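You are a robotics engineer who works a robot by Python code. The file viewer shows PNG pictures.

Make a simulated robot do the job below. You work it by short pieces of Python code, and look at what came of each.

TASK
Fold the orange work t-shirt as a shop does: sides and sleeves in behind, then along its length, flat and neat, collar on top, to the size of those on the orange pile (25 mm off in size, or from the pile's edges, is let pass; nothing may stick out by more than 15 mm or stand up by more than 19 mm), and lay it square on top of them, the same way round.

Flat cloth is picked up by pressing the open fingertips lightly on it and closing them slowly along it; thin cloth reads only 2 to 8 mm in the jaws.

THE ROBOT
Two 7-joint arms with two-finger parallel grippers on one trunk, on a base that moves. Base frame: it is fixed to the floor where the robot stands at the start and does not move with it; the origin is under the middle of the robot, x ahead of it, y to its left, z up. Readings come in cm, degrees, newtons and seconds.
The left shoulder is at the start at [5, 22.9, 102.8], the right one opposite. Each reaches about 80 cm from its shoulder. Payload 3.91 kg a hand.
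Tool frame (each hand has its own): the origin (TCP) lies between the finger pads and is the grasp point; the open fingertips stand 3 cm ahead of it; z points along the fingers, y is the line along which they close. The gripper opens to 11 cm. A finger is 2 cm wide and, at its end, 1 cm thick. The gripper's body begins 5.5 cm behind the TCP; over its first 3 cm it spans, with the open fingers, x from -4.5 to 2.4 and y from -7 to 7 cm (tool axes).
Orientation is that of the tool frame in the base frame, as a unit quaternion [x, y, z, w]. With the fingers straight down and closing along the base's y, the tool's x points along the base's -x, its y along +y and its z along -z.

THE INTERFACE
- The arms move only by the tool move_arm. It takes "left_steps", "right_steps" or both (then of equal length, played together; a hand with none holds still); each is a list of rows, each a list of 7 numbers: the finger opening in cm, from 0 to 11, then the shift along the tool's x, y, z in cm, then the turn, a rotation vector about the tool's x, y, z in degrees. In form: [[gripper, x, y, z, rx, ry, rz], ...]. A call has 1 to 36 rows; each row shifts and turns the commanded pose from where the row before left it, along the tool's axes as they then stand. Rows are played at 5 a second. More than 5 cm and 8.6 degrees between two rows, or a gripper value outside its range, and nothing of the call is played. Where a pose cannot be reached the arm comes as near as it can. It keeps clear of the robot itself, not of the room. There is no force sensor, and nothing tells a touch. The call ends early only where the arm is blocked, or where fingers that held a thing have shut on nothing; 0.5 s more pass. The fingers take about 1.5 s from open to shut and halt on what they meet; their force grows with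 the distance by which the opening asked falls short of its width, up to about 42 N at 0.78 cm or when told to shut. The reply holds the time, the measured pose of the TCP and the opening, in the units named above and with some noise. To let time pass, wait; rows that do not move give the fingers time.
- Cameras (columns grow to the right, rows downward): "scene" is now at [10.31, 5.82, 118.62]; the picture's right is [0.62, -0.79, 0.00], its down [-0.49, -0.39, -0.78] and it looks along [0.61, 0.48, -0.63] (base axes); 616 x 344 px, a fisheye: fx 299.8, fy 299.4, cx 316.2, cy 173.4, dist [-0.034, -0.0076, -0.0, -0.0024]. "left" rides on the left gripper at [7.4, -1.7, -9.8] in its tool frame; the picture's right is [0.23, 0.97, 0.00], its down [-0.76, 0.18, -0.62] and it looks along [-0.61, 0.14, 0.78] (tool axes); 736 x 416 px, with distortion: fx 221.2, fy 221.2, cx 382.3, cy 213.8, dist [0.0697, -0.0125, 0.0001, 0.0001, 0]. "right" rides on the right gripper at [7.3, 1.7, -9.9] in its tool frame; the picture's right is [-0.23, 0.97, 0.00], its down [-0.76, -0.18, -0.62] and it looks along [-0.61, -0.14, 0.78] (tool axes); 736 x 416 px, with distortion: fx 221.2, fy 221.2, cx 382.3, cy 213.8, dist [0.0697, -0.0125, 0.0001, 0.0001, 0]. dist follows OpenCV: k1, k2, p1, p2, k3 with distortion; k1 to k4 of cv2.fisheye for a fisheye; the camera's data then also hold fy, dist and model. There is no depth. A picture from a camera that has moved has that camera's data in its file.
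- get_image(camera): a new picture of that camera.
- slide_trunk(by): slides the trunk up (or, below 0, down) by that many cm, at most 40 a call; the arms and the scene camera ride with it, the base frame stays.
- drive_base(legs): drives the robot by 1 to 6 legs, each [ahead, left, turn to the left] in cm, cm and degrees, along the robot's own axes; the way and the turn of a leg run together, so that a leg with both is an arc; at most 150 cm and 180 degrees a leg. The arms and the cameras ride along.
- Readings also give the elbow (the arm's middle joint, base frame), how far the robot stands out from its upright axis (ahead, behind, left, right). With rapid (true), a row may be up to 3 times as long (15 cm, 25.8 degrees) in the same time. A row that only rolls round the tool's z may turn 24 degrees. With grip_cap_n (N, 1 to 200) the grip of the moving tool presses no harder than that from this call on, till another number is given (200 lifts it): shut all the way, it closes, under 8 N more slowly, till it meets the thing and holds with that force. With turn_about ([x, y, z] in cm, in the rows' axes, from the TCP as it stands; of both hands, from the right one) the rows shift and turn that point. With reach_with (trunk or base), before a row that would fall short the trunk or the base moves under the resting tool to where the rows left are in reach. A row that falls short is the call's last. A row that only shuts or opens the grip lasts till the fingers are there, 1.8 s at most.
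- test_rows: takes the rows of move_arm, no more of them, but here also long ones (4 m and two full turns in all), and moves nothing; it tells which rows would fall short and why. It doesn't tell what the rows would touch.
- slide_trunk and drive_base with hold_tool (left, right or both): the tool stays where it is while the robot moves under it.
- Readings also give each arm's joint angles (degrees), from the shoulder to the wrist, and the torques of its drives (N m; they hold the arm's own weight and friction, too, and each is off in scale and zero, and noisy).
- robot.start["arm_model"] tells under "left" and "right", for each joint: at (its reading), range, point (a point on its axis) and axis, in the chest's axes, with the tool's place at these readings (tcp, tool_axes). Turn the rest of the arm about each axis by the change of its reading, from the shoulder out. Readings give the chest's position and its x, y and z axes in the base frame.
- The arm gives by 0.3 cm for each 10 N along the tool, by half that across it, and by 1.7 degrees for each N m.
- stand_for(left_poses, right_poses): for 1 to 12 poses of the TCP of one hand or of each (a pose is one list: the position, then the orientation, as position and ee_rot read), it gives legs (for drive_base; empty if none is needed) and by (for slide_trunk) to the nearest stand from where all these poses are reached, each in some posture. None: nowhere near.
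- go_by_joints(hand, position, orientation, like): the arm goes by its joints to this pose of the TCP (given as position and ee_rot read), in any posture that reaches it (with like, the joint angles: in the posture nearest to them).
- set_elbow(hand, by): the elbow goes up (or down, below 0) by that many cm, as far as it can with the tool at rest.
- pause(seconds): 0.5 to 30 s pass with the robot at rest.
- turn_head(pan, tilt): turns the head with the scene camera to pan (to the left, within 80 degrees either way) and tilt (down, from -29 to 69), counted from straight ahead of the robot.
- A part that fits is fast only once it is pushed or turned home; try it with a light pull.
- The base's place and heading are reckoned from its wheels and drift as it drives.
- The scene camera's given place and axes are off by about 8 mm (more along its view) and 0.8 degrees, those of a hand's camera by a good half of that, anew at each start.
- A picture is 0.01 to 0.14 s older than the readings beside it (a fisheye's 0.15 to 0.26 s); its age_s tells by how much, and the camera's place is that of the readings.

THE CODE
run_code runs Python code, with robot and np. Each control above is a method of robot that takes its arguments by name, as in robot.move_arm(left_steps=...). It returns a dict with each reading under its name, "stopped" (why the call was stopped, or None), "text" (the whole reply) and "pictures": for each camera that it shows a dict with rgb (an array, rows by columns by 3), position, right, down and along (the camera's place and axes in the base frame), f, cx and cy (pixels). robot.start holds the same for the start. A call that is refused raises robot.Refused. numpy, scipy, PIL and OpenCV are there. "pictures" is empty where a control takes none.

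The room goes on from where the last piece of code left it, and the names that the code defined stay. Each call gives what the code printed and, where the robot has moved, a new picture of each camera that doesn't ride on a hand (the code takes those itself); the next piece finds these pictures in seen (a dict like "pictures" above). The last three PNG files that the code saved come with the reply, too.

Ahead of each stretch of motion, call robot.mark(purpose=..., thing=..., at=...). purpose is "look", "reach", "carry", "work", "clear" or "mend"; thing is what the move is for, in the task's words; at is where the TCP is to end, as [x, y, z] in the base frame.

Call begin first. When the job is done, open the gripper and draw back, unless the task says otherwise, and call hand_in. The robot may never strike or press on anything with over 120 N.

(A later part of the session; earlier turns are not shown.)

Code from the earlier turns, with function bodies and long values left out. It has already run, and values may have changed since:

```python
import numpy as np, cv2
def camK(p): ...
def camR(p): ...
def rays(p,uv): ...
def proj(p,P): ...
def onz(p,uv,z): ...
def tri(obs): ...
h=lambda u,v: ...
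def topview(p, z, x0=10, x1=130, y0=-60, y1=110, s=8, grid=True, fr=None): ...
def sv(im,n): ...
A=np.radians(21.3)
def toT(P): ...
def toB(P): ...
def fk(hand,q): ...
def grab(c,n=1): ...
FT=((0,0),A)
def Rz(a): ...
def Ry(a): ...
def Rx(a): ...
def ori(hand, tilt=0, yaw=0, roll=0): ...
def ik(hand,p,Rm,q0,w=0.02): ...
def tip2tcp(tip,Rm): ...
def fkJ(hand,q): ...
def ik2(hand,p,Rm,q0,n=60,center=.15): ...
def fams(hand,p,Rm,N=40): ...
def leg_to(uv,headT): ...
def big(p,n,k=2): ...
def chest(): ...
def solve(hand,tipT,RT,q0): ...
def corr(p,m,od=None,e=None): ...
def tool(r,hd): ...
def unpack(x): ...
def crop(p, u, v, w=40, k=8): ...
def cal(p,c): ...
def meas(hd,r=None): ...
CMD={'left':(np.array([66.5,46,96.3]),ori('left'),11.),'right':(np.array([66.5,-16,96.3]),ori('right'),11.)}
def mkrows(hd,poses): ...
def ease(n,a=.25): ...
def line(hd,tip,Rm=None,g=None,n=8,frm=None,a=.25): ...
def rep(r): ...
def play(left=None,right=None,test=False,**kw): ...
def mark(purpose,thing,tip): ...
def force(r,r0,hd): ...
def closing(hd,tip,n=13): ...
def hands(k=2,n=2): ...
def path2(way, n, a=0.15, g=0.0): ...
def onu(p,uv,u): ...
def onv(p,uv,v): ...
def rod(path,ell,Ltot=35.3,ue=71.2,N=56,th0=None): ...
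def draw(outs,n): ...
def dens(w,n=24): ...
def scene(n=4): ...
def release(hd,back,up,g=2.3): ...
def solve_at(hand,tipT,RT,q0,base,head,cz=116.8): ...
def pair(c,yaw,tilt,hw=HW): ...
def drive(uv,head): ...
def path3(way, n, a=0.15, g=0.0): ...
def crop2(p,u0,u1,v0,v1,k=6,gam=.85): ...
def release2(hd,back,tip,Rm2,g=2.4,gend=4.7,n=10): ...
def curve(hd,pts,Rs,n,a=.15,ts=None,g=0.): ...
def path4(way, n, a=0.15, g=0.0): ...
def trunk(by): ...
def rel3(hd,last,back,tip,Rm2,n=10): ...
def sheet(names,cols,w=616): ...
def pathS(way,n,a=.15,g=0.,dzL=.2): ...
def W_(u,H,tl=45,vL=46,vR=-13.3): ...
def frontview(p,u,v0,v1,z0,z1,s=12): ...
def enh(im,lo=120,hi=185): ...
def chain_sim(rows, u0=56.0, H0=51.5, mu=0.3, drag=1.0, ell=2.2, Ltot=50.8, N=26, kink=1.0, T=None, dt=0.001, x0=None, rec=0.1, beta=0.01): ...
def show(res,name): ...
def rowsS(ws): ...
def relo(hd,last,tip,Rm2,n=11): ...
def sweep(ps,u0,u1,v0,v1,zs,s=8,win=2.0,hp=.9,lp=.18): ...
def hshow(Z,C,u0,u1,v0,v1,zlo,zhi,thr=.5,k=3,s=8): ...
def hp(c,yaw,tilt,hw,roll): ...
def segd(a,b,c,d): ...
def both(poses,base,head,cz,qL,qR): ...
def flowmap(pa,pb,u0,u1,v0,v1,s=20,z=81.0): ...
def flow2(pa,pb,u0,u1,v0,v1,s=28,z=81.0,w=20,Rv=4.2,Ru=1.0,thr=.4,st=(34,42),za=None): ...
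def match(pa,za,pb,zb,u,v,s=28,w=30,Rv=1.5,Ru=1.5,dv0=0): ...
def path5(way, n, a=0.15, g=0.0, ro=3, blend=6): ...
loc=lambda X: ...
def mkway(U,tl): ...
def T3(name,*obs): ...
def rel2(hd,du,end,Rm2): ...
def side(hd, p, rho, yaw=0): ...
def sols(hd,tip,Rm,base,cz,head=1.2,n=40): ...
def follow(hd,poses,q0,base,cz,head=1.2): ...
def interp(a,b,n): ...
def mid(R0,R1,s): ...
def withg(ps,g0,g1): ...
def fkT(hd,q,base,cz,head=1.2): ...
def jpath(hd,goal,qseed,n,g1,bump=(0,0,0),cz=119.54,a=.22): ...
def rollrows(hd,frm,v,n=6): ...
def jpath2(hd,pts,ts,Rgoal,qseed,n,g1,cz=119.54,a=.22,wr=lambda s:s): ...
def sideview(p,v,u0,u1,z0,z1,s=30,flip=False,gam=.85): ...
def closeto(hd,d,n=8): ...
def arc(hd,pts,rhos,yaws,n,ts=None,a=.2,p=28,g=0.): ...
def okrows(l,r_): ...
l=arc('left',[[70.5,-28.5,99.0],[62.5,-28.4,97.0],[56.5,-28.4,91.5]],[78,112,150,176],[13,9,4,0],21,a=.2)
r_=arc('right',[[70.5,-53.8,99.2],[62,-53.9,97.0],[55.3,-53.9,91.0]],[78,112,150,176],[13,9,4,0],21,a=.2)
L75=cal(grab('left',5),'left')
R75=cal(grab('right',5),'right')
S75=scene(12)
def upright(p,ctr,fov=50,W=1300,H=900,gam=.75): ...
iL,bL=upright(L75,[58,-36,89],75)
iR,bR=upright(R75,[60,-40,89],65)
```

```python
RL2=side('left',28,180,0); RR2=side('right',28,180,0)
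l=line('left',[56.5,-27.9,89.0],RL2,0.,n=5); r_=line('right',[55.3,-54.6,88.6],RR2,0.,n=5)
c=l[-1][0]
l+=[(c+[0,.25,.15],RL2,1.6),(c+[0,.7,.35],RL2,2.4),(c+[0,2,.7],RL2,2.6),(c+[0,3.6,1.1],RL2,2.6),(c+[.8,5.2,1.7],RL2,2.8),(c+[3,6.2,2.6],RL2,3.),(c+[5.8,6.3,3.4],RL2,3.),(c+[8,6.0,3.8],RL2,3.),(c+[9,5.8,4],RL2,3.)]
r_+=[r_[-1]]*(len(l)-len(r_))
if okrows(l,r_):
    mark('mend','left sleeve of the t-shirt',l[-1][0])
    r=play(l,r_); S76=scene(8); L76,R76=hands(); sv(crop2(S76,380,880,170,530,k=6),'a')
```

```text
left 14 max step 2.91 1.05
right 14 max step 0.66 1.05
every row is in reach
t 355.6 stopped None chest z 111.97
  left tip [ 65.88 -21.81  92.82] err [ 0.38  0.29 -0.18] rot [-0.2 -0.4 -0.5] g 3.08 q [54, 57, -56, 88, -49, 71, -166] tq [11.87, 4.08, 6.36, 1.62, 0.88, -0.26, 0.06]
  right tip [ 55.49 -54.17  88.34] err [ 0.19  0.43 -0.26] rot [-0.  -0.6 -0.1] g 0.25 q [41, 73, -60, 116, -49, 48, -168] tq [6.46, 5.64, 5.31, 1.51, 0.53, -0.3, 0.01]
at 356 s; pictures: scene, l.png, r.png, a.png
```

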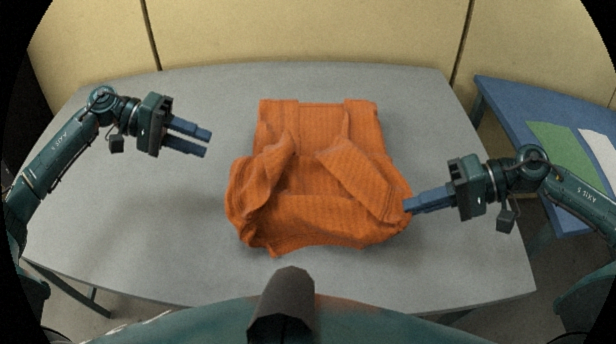

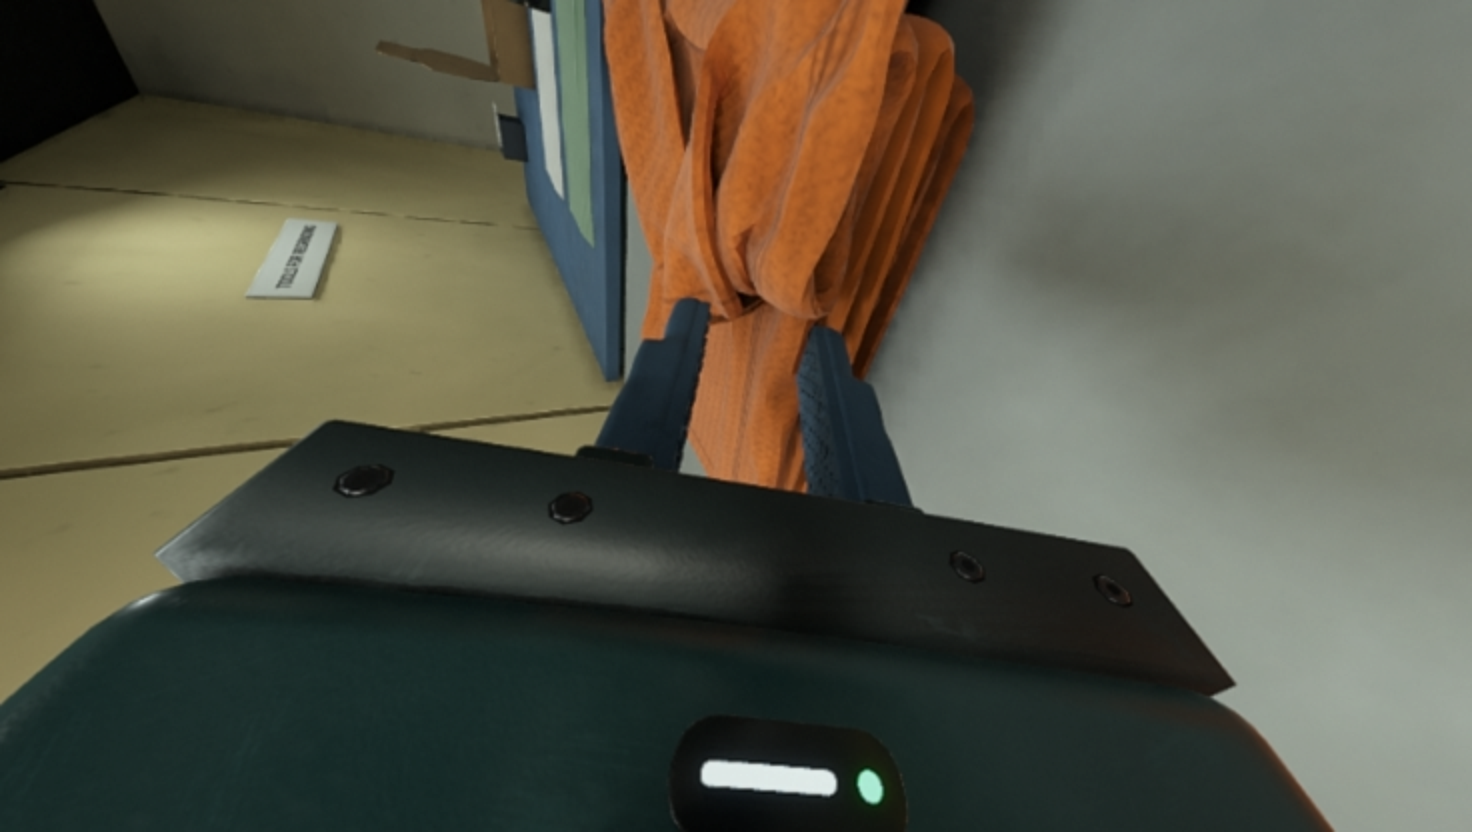

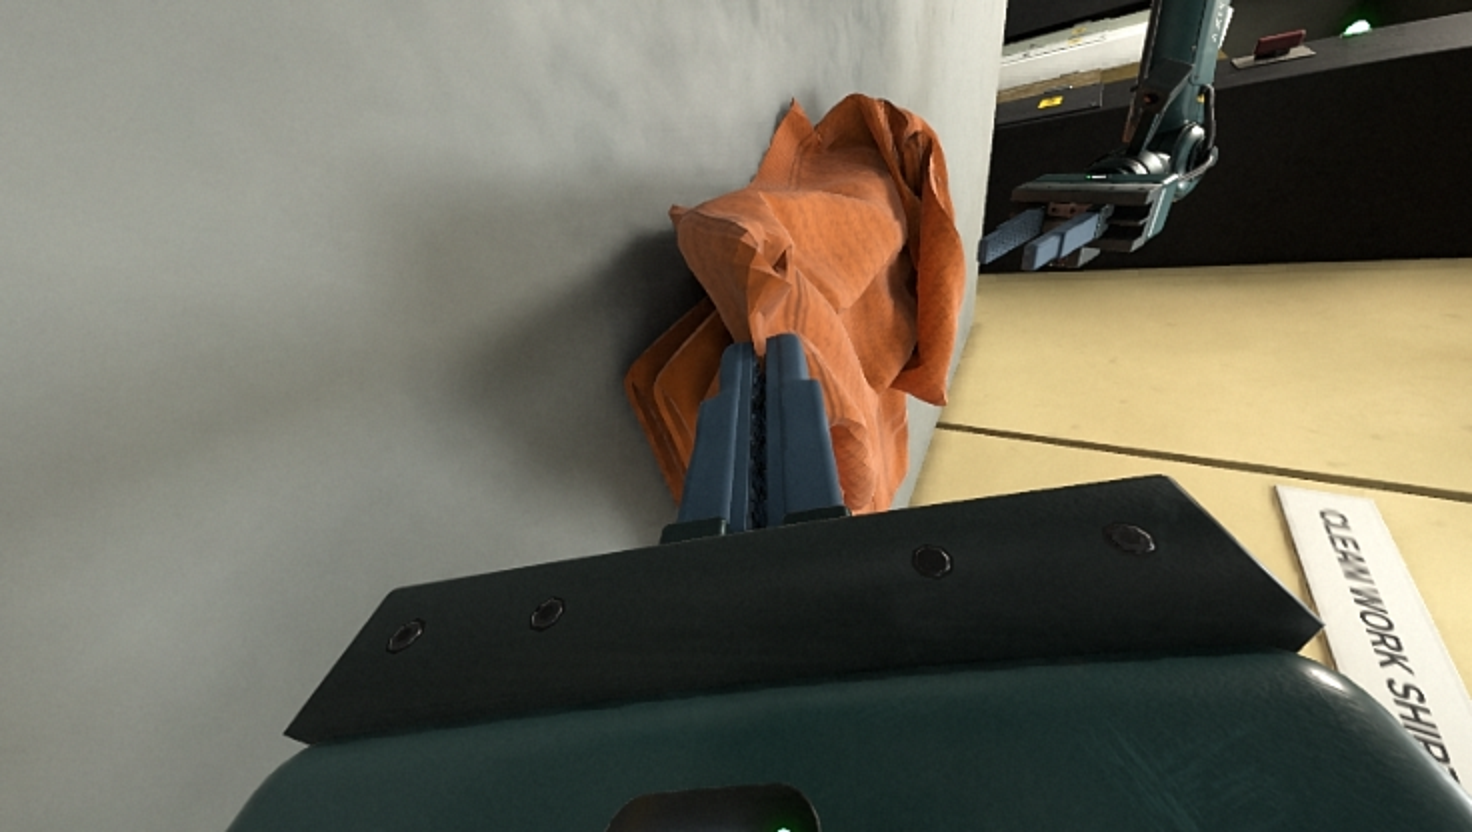

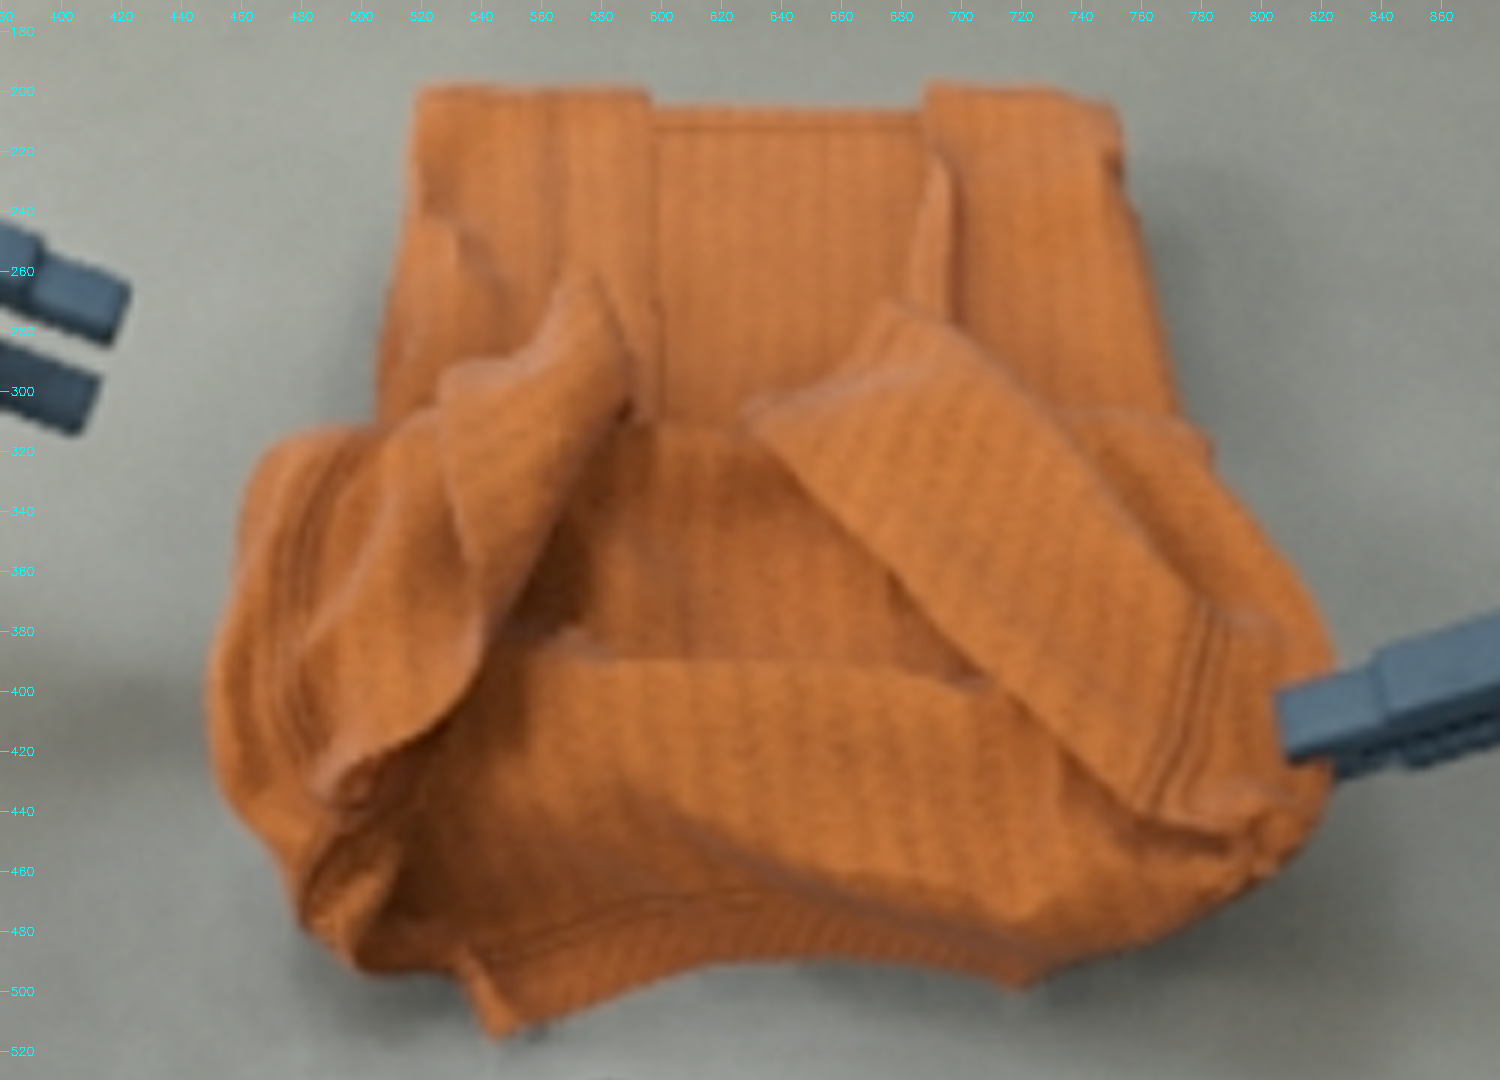

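```python
L76=cal(grab('left',5),'left'); R76=cal(grab('right',5),'right')
iL,bL=upright(L76,[63,-31,88],60); iR,bR=upright(R76,[60,-34,88],55); sv(iL,'b'); sv(iR,'c'); sv(crop2(S76,430,670,240,530,k=9,gam=.8),'a')
```

```text
at 356 s; pictures: b.png, c.png, a.png
```

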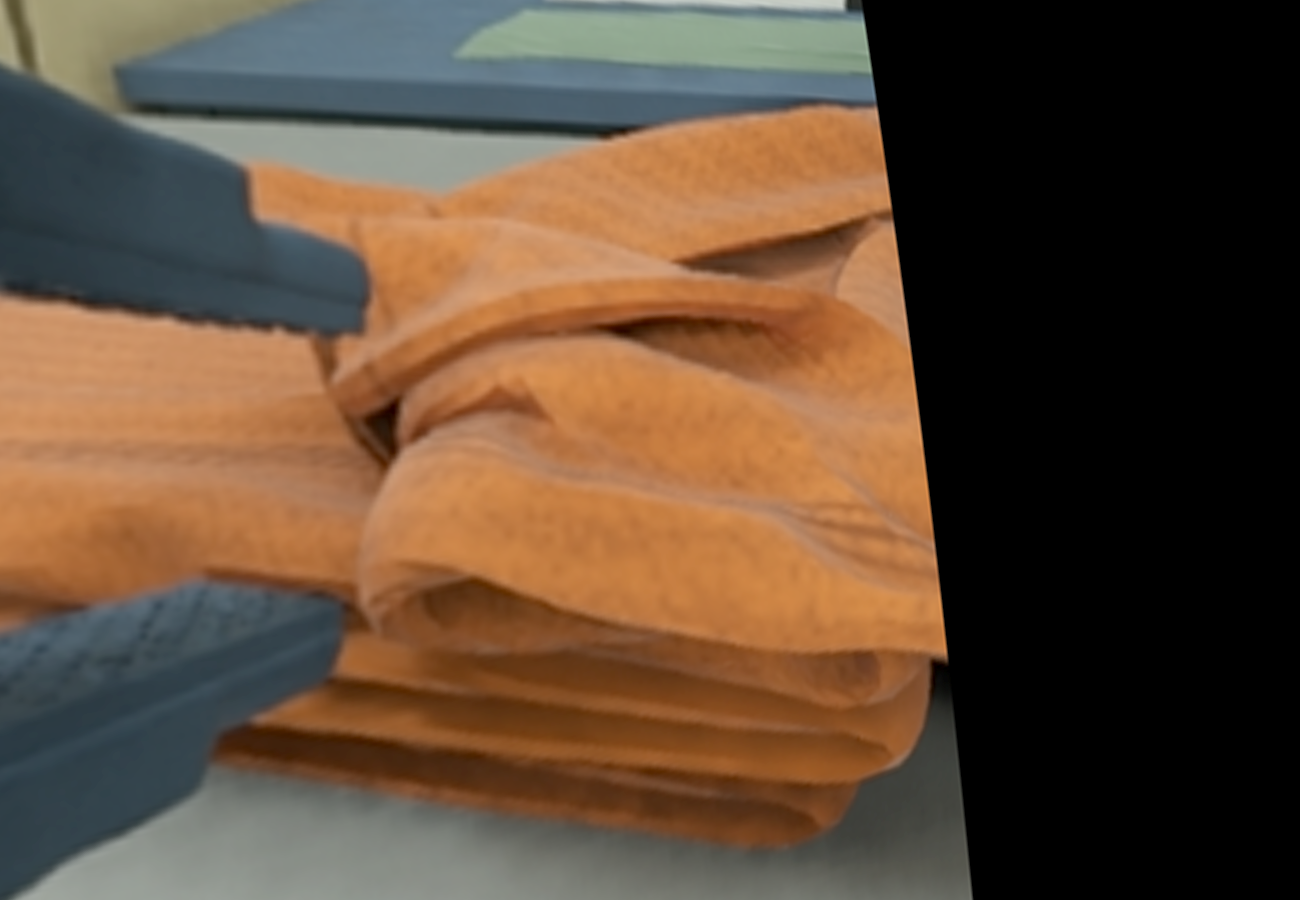

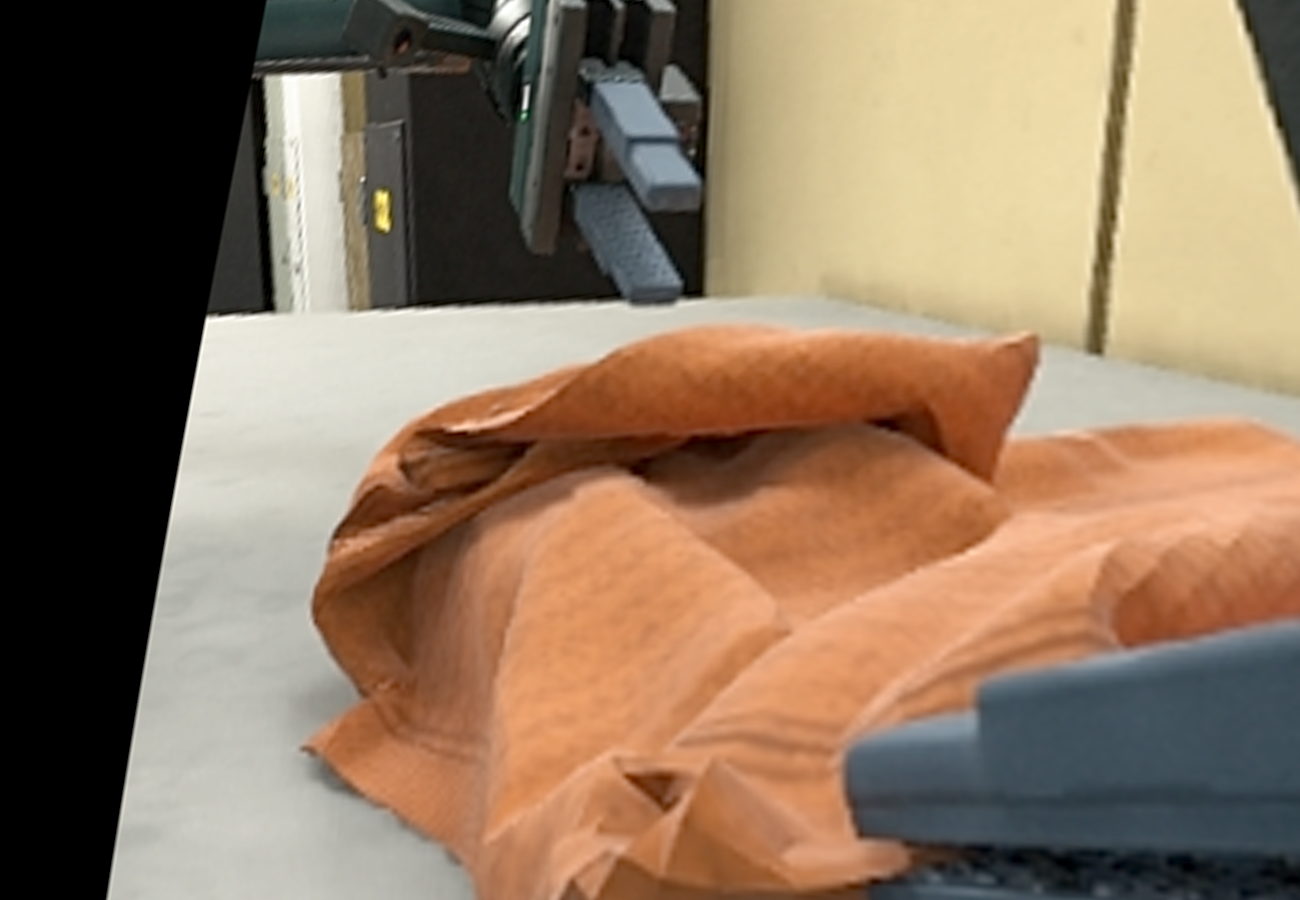

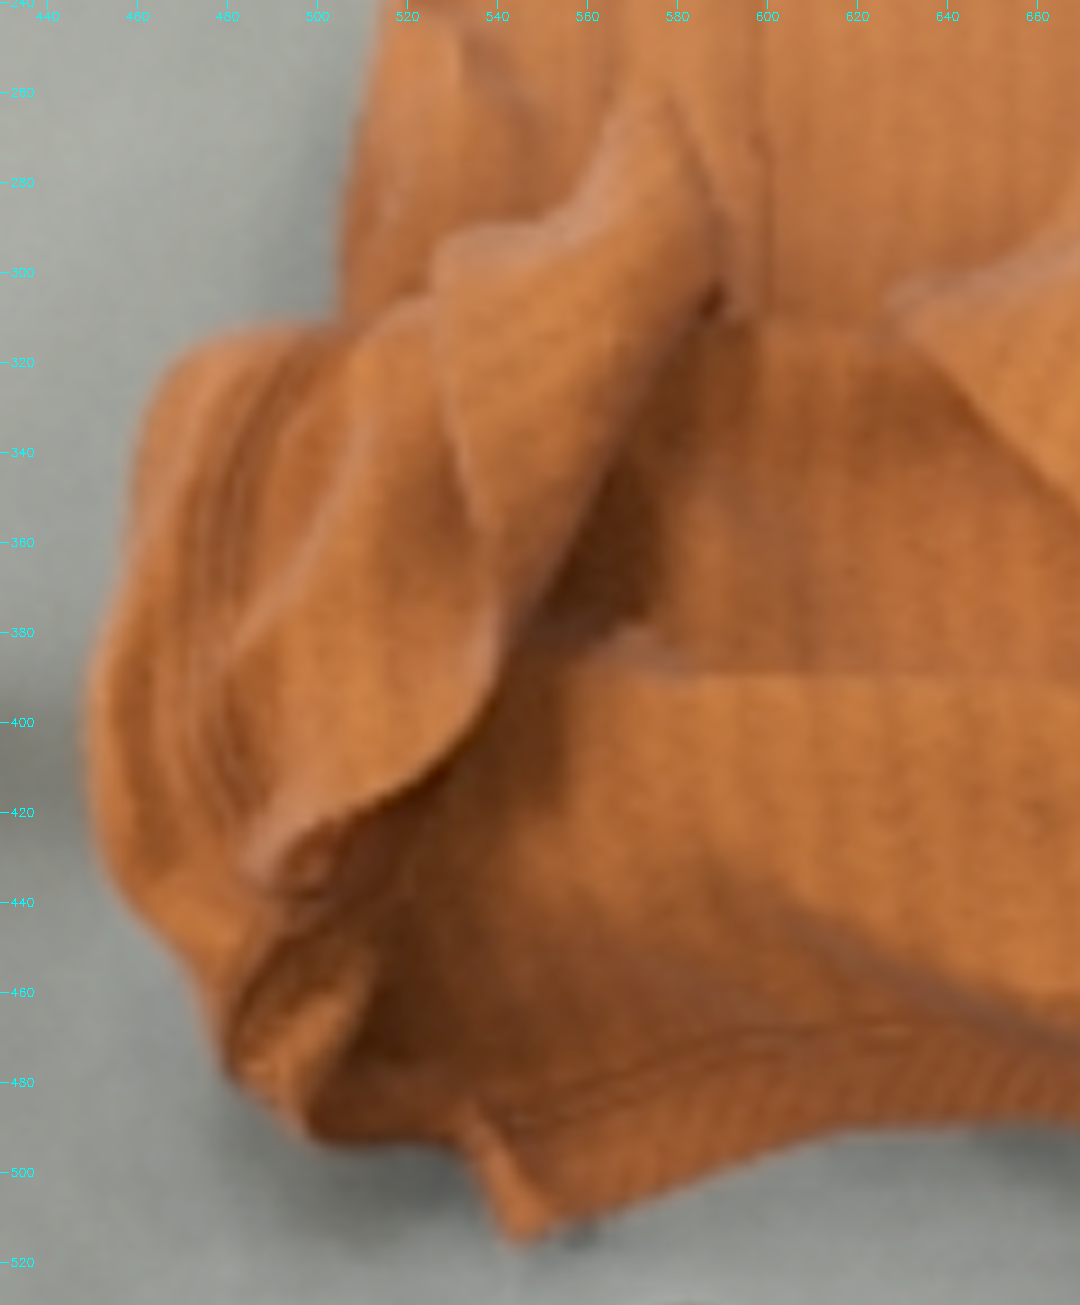

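```python
def curve_tri(pa,A_,pb,B_,n=60):
    # for each point of A_ (2x px in pa) find the best point on polyline B_ (2x px in pb)
    B_=np.array(B_,float); s=np.linspace(0,len(B_)-1,n*len(B_)); Bq=np.c_[np.interp(s,range(len(B_)),B_[:,0]),np.interp(s,range(len(B_)),B_[:,1])]
    out=[]
    for a in A_:
        res=[tri([(pa,h(*a)),(pb,h(*b))]) for b in Bq[::3]]; k=int(np.argmin([e[0] for X,e in res])); out.append((toT(res[k][0]).round(1).tolist(),res[k][1][0]))
    return out
T3('corner',(S76,(526,296)),(L76,bL(335,392)))
T3('far pt',(S76,(576,261)),(R76,bR(1036,337)))
edgeS=[(526,296),(527,315),(530,335),(535,355),(540,375),(538,392),(528,408),(510,420),(486,432)]
for o in curve_tri(L76,[bL(*q) for q in [(360,385),(420,345),(500,312),(600,295),(700,292),(800,303),(880,340)]],S76,edgeS): print('edge',o)
foldS=[(525,305),(510,315),(508,340),(502,360),(490,376),(478,390)]
for o in curve_tri(L76,[bL(*q) for q in [(405,405),(480,352),(580,337),(680,370),(780,440),(850,500)]],S76,foldS): print('lower fold',o)
outS=[(480,314),(466,325),(458,350),(452,380),(448,405),(452,435)]
for o in curve_tri(L76,[bL(*q) for q in [(400,570),(480,578),(600,615),(750,648),(900,650)]],S76,outS): print('outer edge',o)
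print(toT(L76['position']))
```

```text
corner [ 69.4 -30.7  88.6] [0.45, 0.45]
far pt [ 71.3 -35.3  90.6] [0.06, 0.06]
edge ([68.9, -30.8, 88.8], 0.33)
edge ([67.7, -31.1, 89.8], 0.2)
edge ([66.2, -31.4, 90.7], 0.01)
edge ([64.2, -31.8, 91.1], 0.01)
edge ([62.2, -32.3, 91.1], 0.0)
edge ([60.2, -32.9, 90.7], 0.01)
edge ([58.5, -33.4, 89.8], 0.01)
lower fold ([68.0, -30.8, 88.5], 0.27)
lower fold ([66.5, -31.1, 89.8], 0.12)
lower fold ([64.3, -30.4, 90.7], 0.0)
lower fold ([62.3, -30.4, 90.2], 0.01)
lower fold ([60.3, -29.8, 89.2], 0.01)
lower fold ([58.9, -28.8, 88.6], 0.01)
outer edge ([66.7, -26.2, 87.9], 0.01)
outer edge ([65.0, -25.7, 88.3], 0.01)
outer edge ([62.8, -25.4, 88.0], 0.02)
outer edge ([60.3, -25.4, 87.7], 0.02)
outer edge ([57.9, -25.7, 87.8], 0.01)
[ 59.41 -11.06  99.74]
at 356 s; pictures: none, as the robot has not moved
```

```python
eL=np.array([.36,.28,-.16]); RLc=side('left',25,168,0); P=np.array([70.3,-33.4,89.25])-eL
l=curve('left',[P+[-.6,8,1.0],P+[0,3.6,0],P],[mid(CMD['left'][1],RLc,.6),RLc,RLc],12,a=.25,ts=[0,.36,.7,1]); l=withg(l,3.,4.4)
if okrows(l,None):
    r=play(l,None); S77=scene(6); L77=cal(grab('left',4),'left'); R77=cal(grab('right',4),'right')
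    iL,bL=upright(L77,[68,-32,88.5],65); sv(iL,'b'); sv(crop2(S77,380,700,200,530,k=7),'a')
```

```text
left 12 max step 1.75 2.29
every row is in reach
t 358.4 stopped None chest z 112.06
  left tip [ 70.22 -33.39  89.24] err [ 0.28  0.29 -0.17] rot [-0.2 -0.6 -0.5] g 4.43 q [57, 39, -63, 79, -54, 61, -153] tq [14.95, 0.96, 6.06, 1.89, 0.83, -0.25, 0.02]
  right tip [ 55.49 -54.16  88.33] err [ 0.19  0.44 -0.27] rot [-0.  -0.6 -0.1] g 0.25 q [40, 73, -60, 116, -49, 48, -168] tq [6.9, 6.01, 5.25, 1.74, 0.5, -0.28, 0.03]
at 359 s; pictures: scene, b.png, a.png
```

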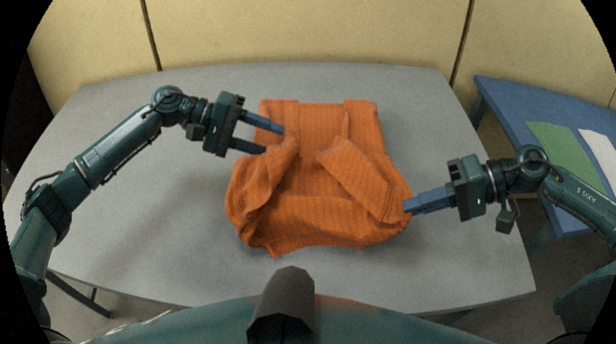

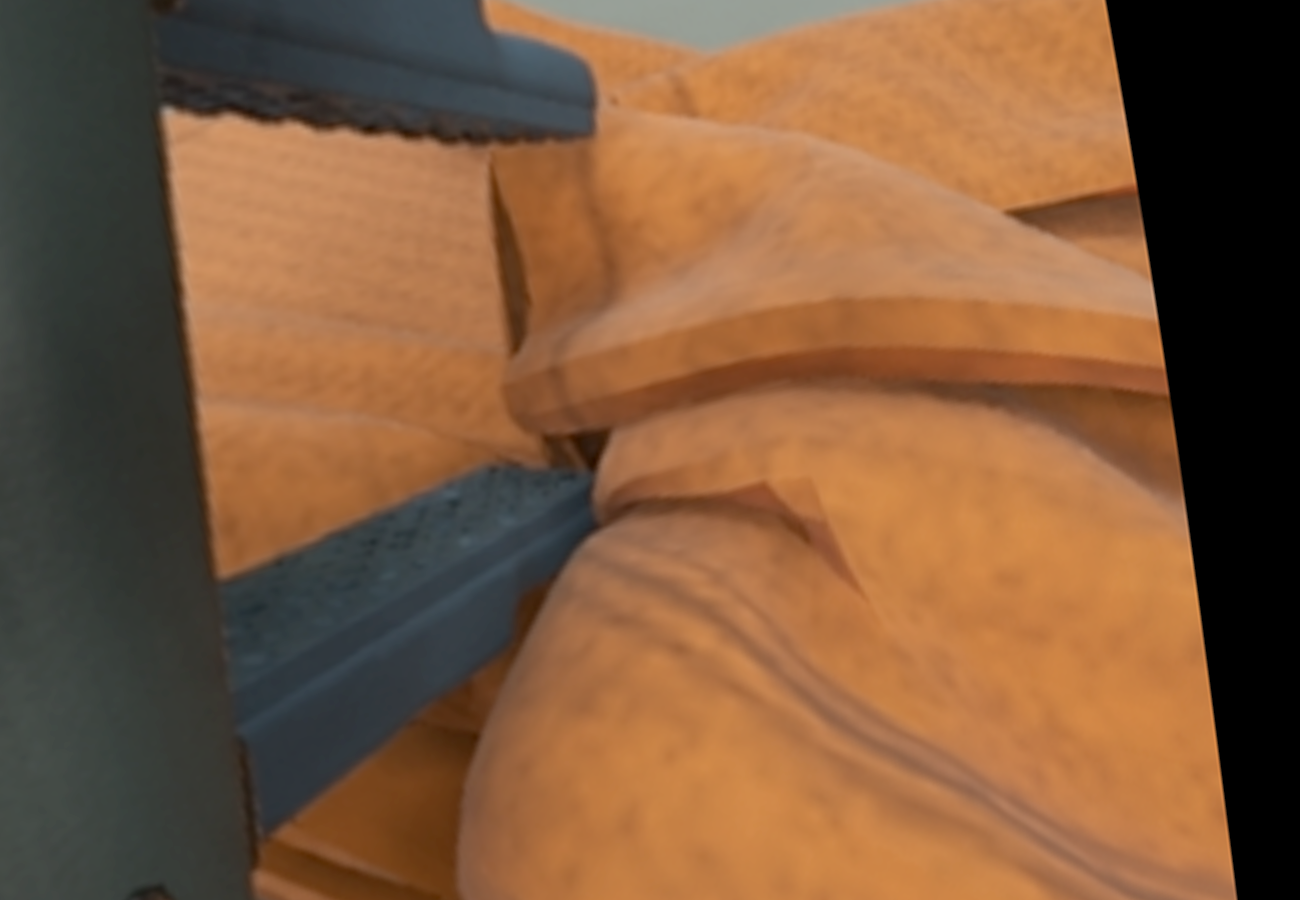

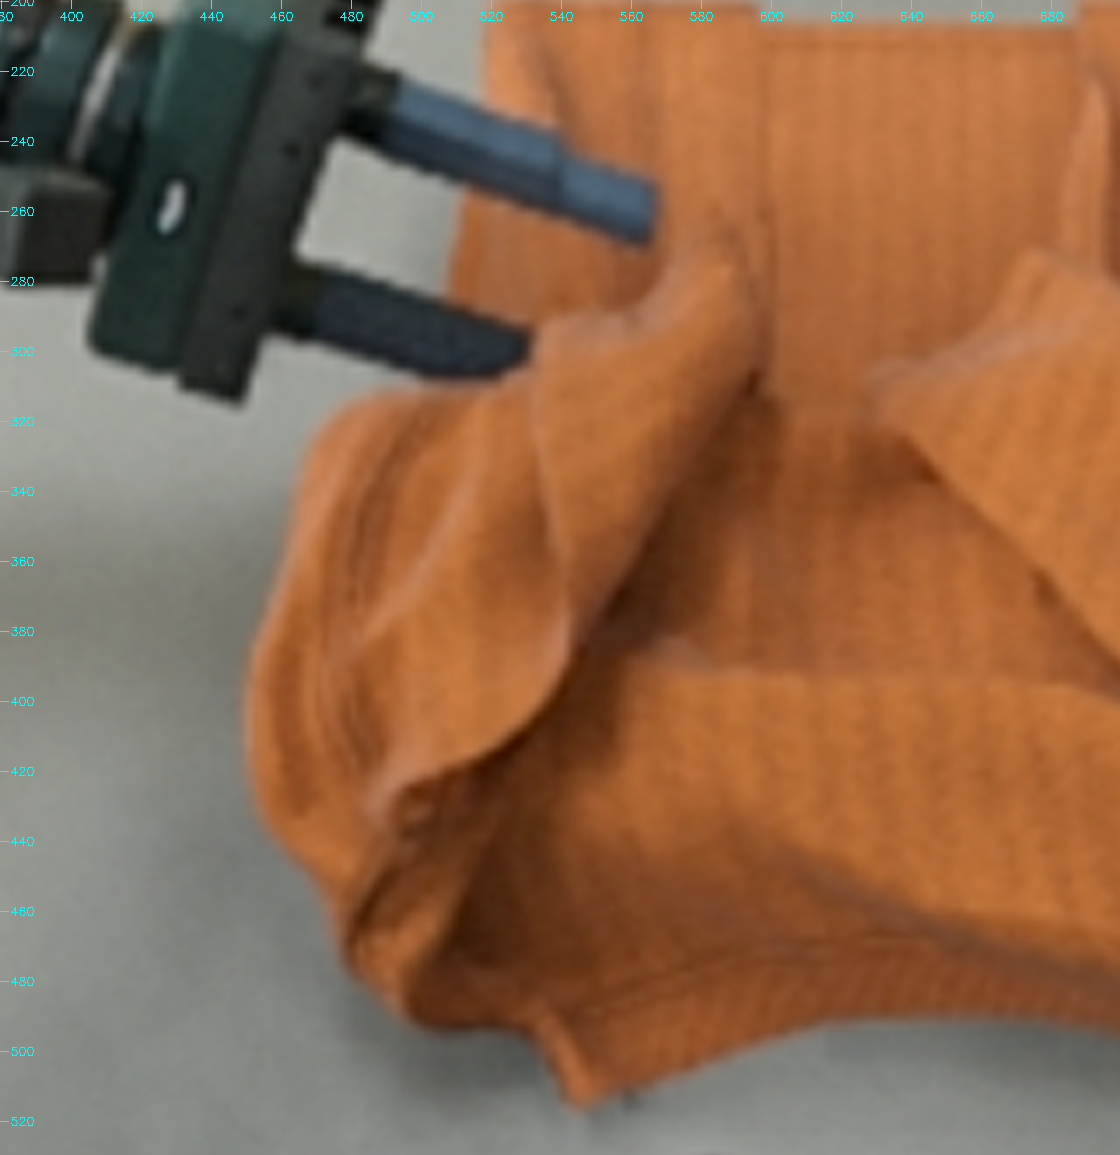

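```python
c=CMD['left'][0]
l=[(c+[-.1,.25,.15],RLc,3.4),(c+[-.45,.2,.5],RLc,2.4),(c+[-.9,-.1,.75],RLc,1.4),(c+[-1.15,-.4,.85],RLc,.5),(c+[-1.15,-.4,.85],RLc,0.),(c+[-1.15,-.4,.85],RLc,0.)]
r=play(l,None)
RLd=side('left',48,168,0)
l=curve('left',[[67.8,-34.8,93.5],[65.5,-36.5,97.5]],[mid(RLc,RLd,.5),RLd],8,a=.3)
if r['left_gripper_width']>.05 and okrows(l,None):
    r=play(l,None)
S78=scene(6); L78,R78=hands(); sv(crop2(S78,380,880,130,530,k=6),'a')
```

```text
t 360.4 stopped None chest z 112.06
  left tip [ 69.04 -33.79  90.08] err [ 0.25  0.29 -0.18] rot [-0.1 -0.4 -0.4] g 0.25 q [57, 41, -63, 84, -55, 59, -151] tq [14.23, 1.44, 6.21, 1.98, 0.81, -0.22, 0.01]
  right tip [ 55.49 -54.16  88.34] err [ 0.19  0.44 -0.26] rot [-0.  -0.6 -0.1] g 0.25 q [40, 73, -60, 116, -49, 48, -168] tq [7.12, 5.99, 5.16, 1.48, 0.53, -0.29, 0.04]
left 8 max step 1.95 4.06
every row is in reach
t 362.4 stopped None chest z 112.06
  left tip [ 65.65 -36.15  97.28] err [ 0.15  0.35 -0.22] rot [ 0.  -0.4 -0.4] g 0.23 q [79, 40, -72, 98, -72, 67, -116] tq [14.26, 0.5, 6.81, 0.44, 0.56, -0.55, -0.02]
  right tip [ 55.49 -54.16  88.34] err [ 0.19  0.44 -0.26] rot [-0.  -0.6 -0.1] g 0.25 q [40, 73, -60, 116, -49, 48, -168] tq [6.86, 6.2, 5.15, 1.39, 0.52, -0.28, 0.07]
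at 363 s; pictures: scene, l.png, r.png, a.png
```

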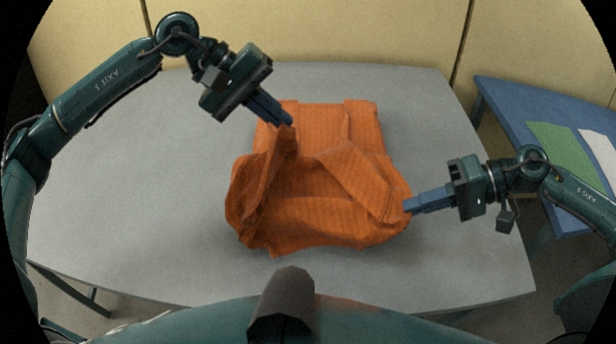

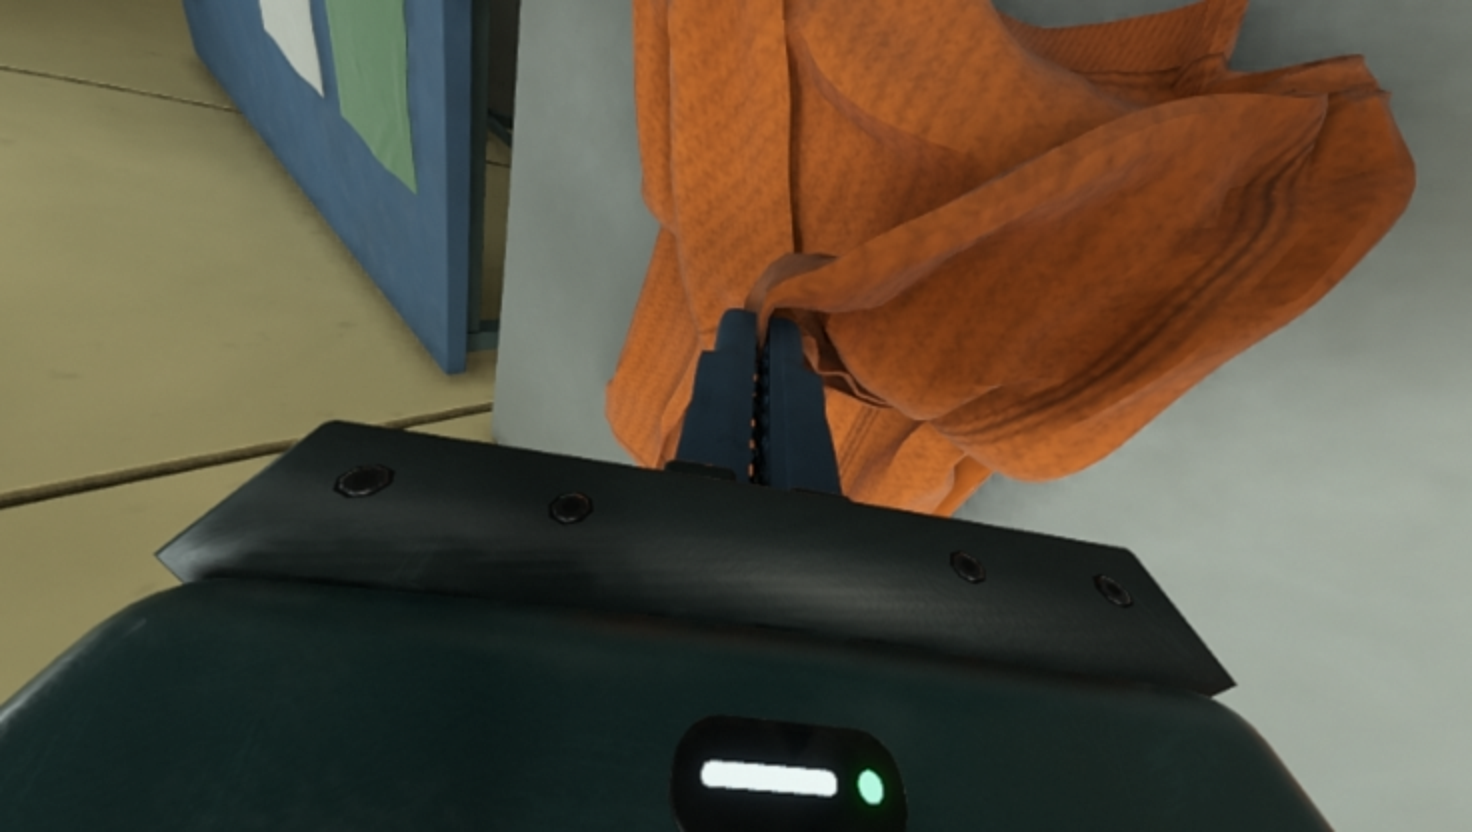

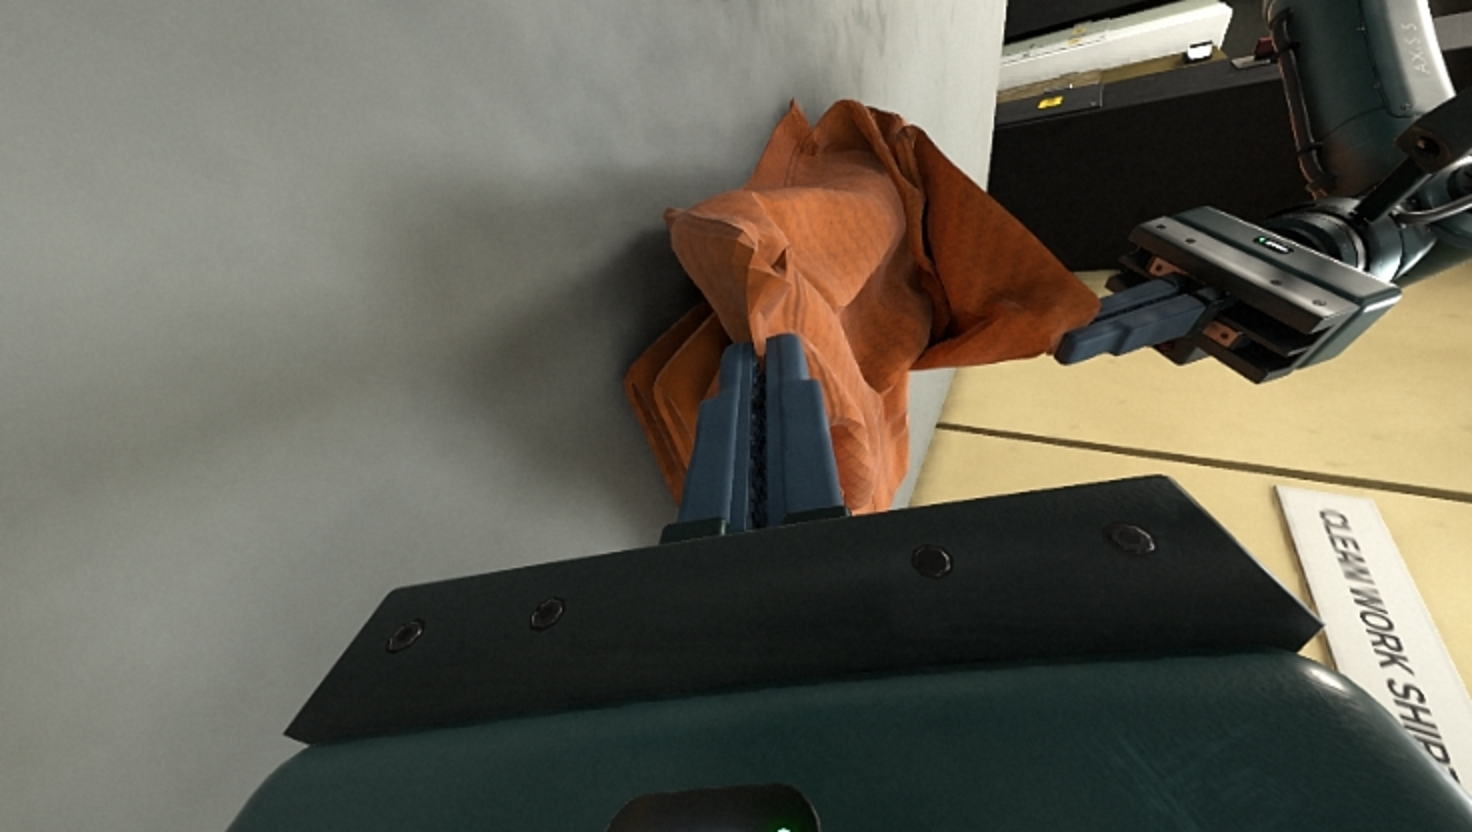

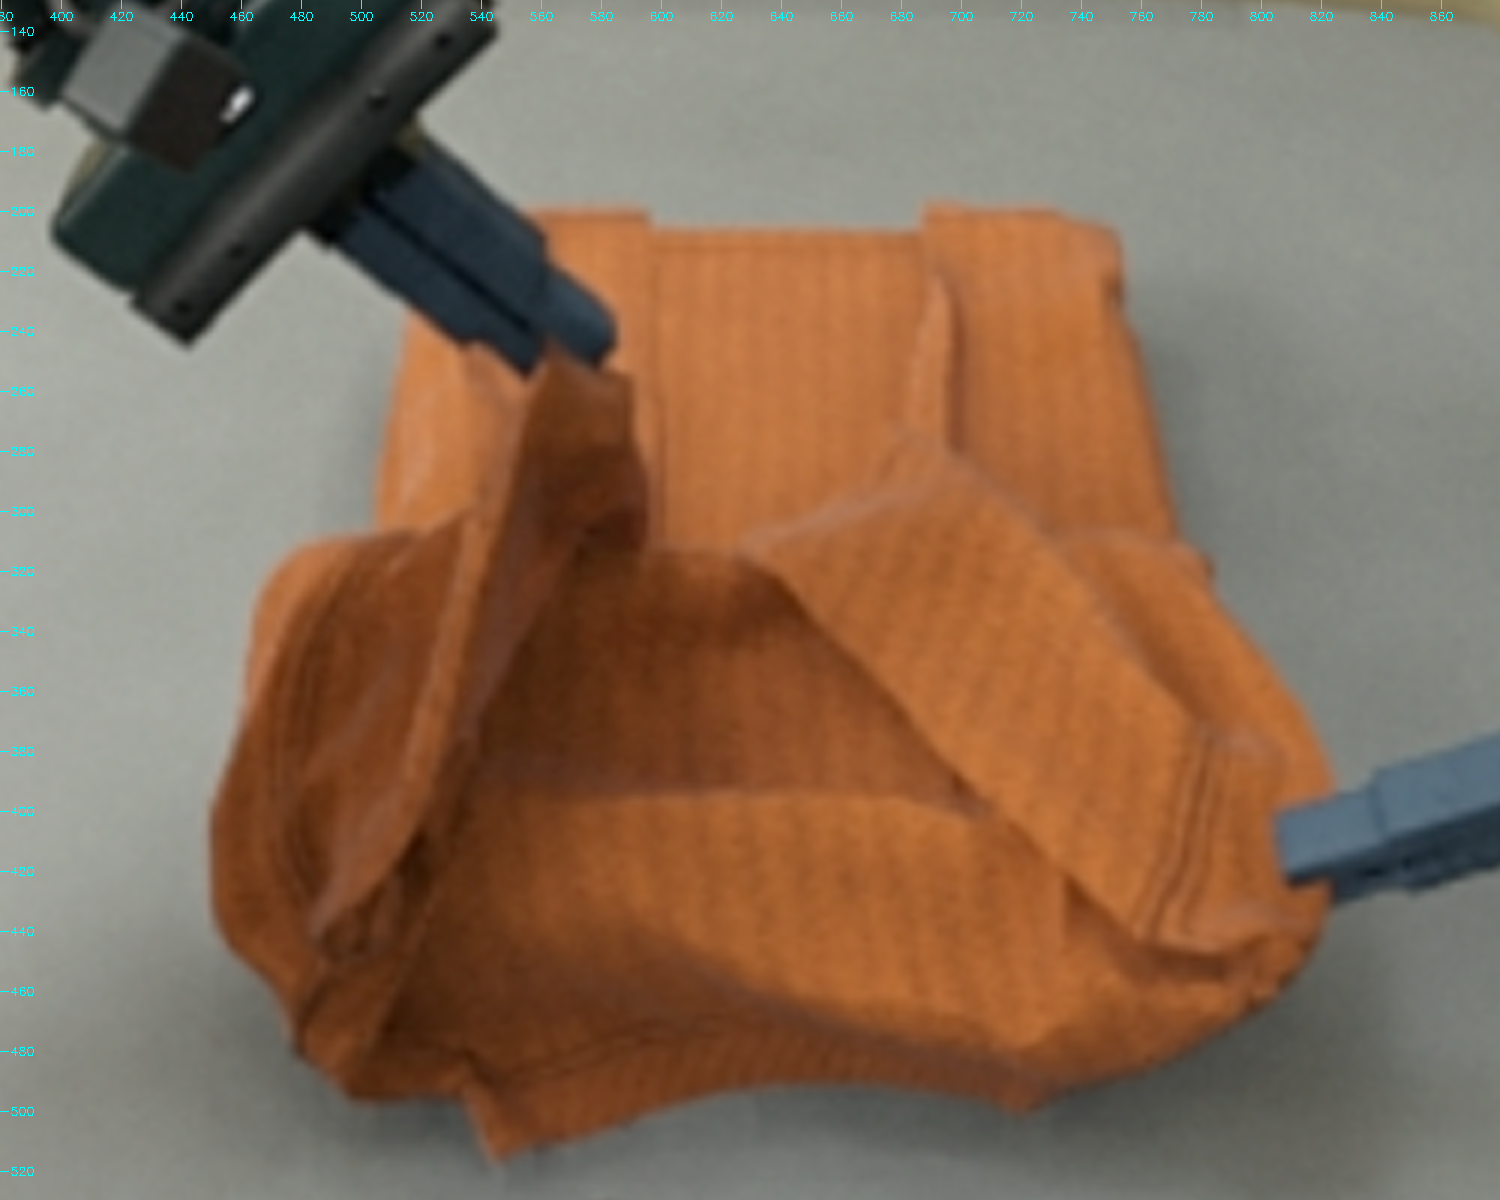

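```python
RLe=side('left',72,168,0)
l=curve('left',[[64,-40,98.3],[63.3,-44,96.3]],[mid(RLd,RLe,.55),RLe],9,a=.3)
if okrows(l,None):
    r=play(l,None); S79=scene(6); L79,R79=hands(); sv(crop2(S79,380,880,130,530,k=6),'a')
```

```text
left 9 max step 1.51 4.17
every row is in reach
t 364.9 stopped None chest z 112.42
  left tip [ 63.48 -43.67  96.15] err [ 0.18  0.33 -0.15] rot [-0.  -0.4 -0.4] g 0.25 q [92, 18, -84, 92, -83, 79, -96] tq [15.28, -0.94, 6.49, -0.8, 0.12, -0.33, 0.06]
  right tip [ 55.49 -54.15  88.31] err [ 0.19  0.45 -0.29] rot [-0.  -0.6 -0.1] g 0.25 q [40, 73, -60, 116, -49, 48, -169] tq [6.78, 5.71, 5.14, 1.64, 0.51, -0.26, 0.03]
at 365 s; pictures: scene, l.png, r.png, a.png
```

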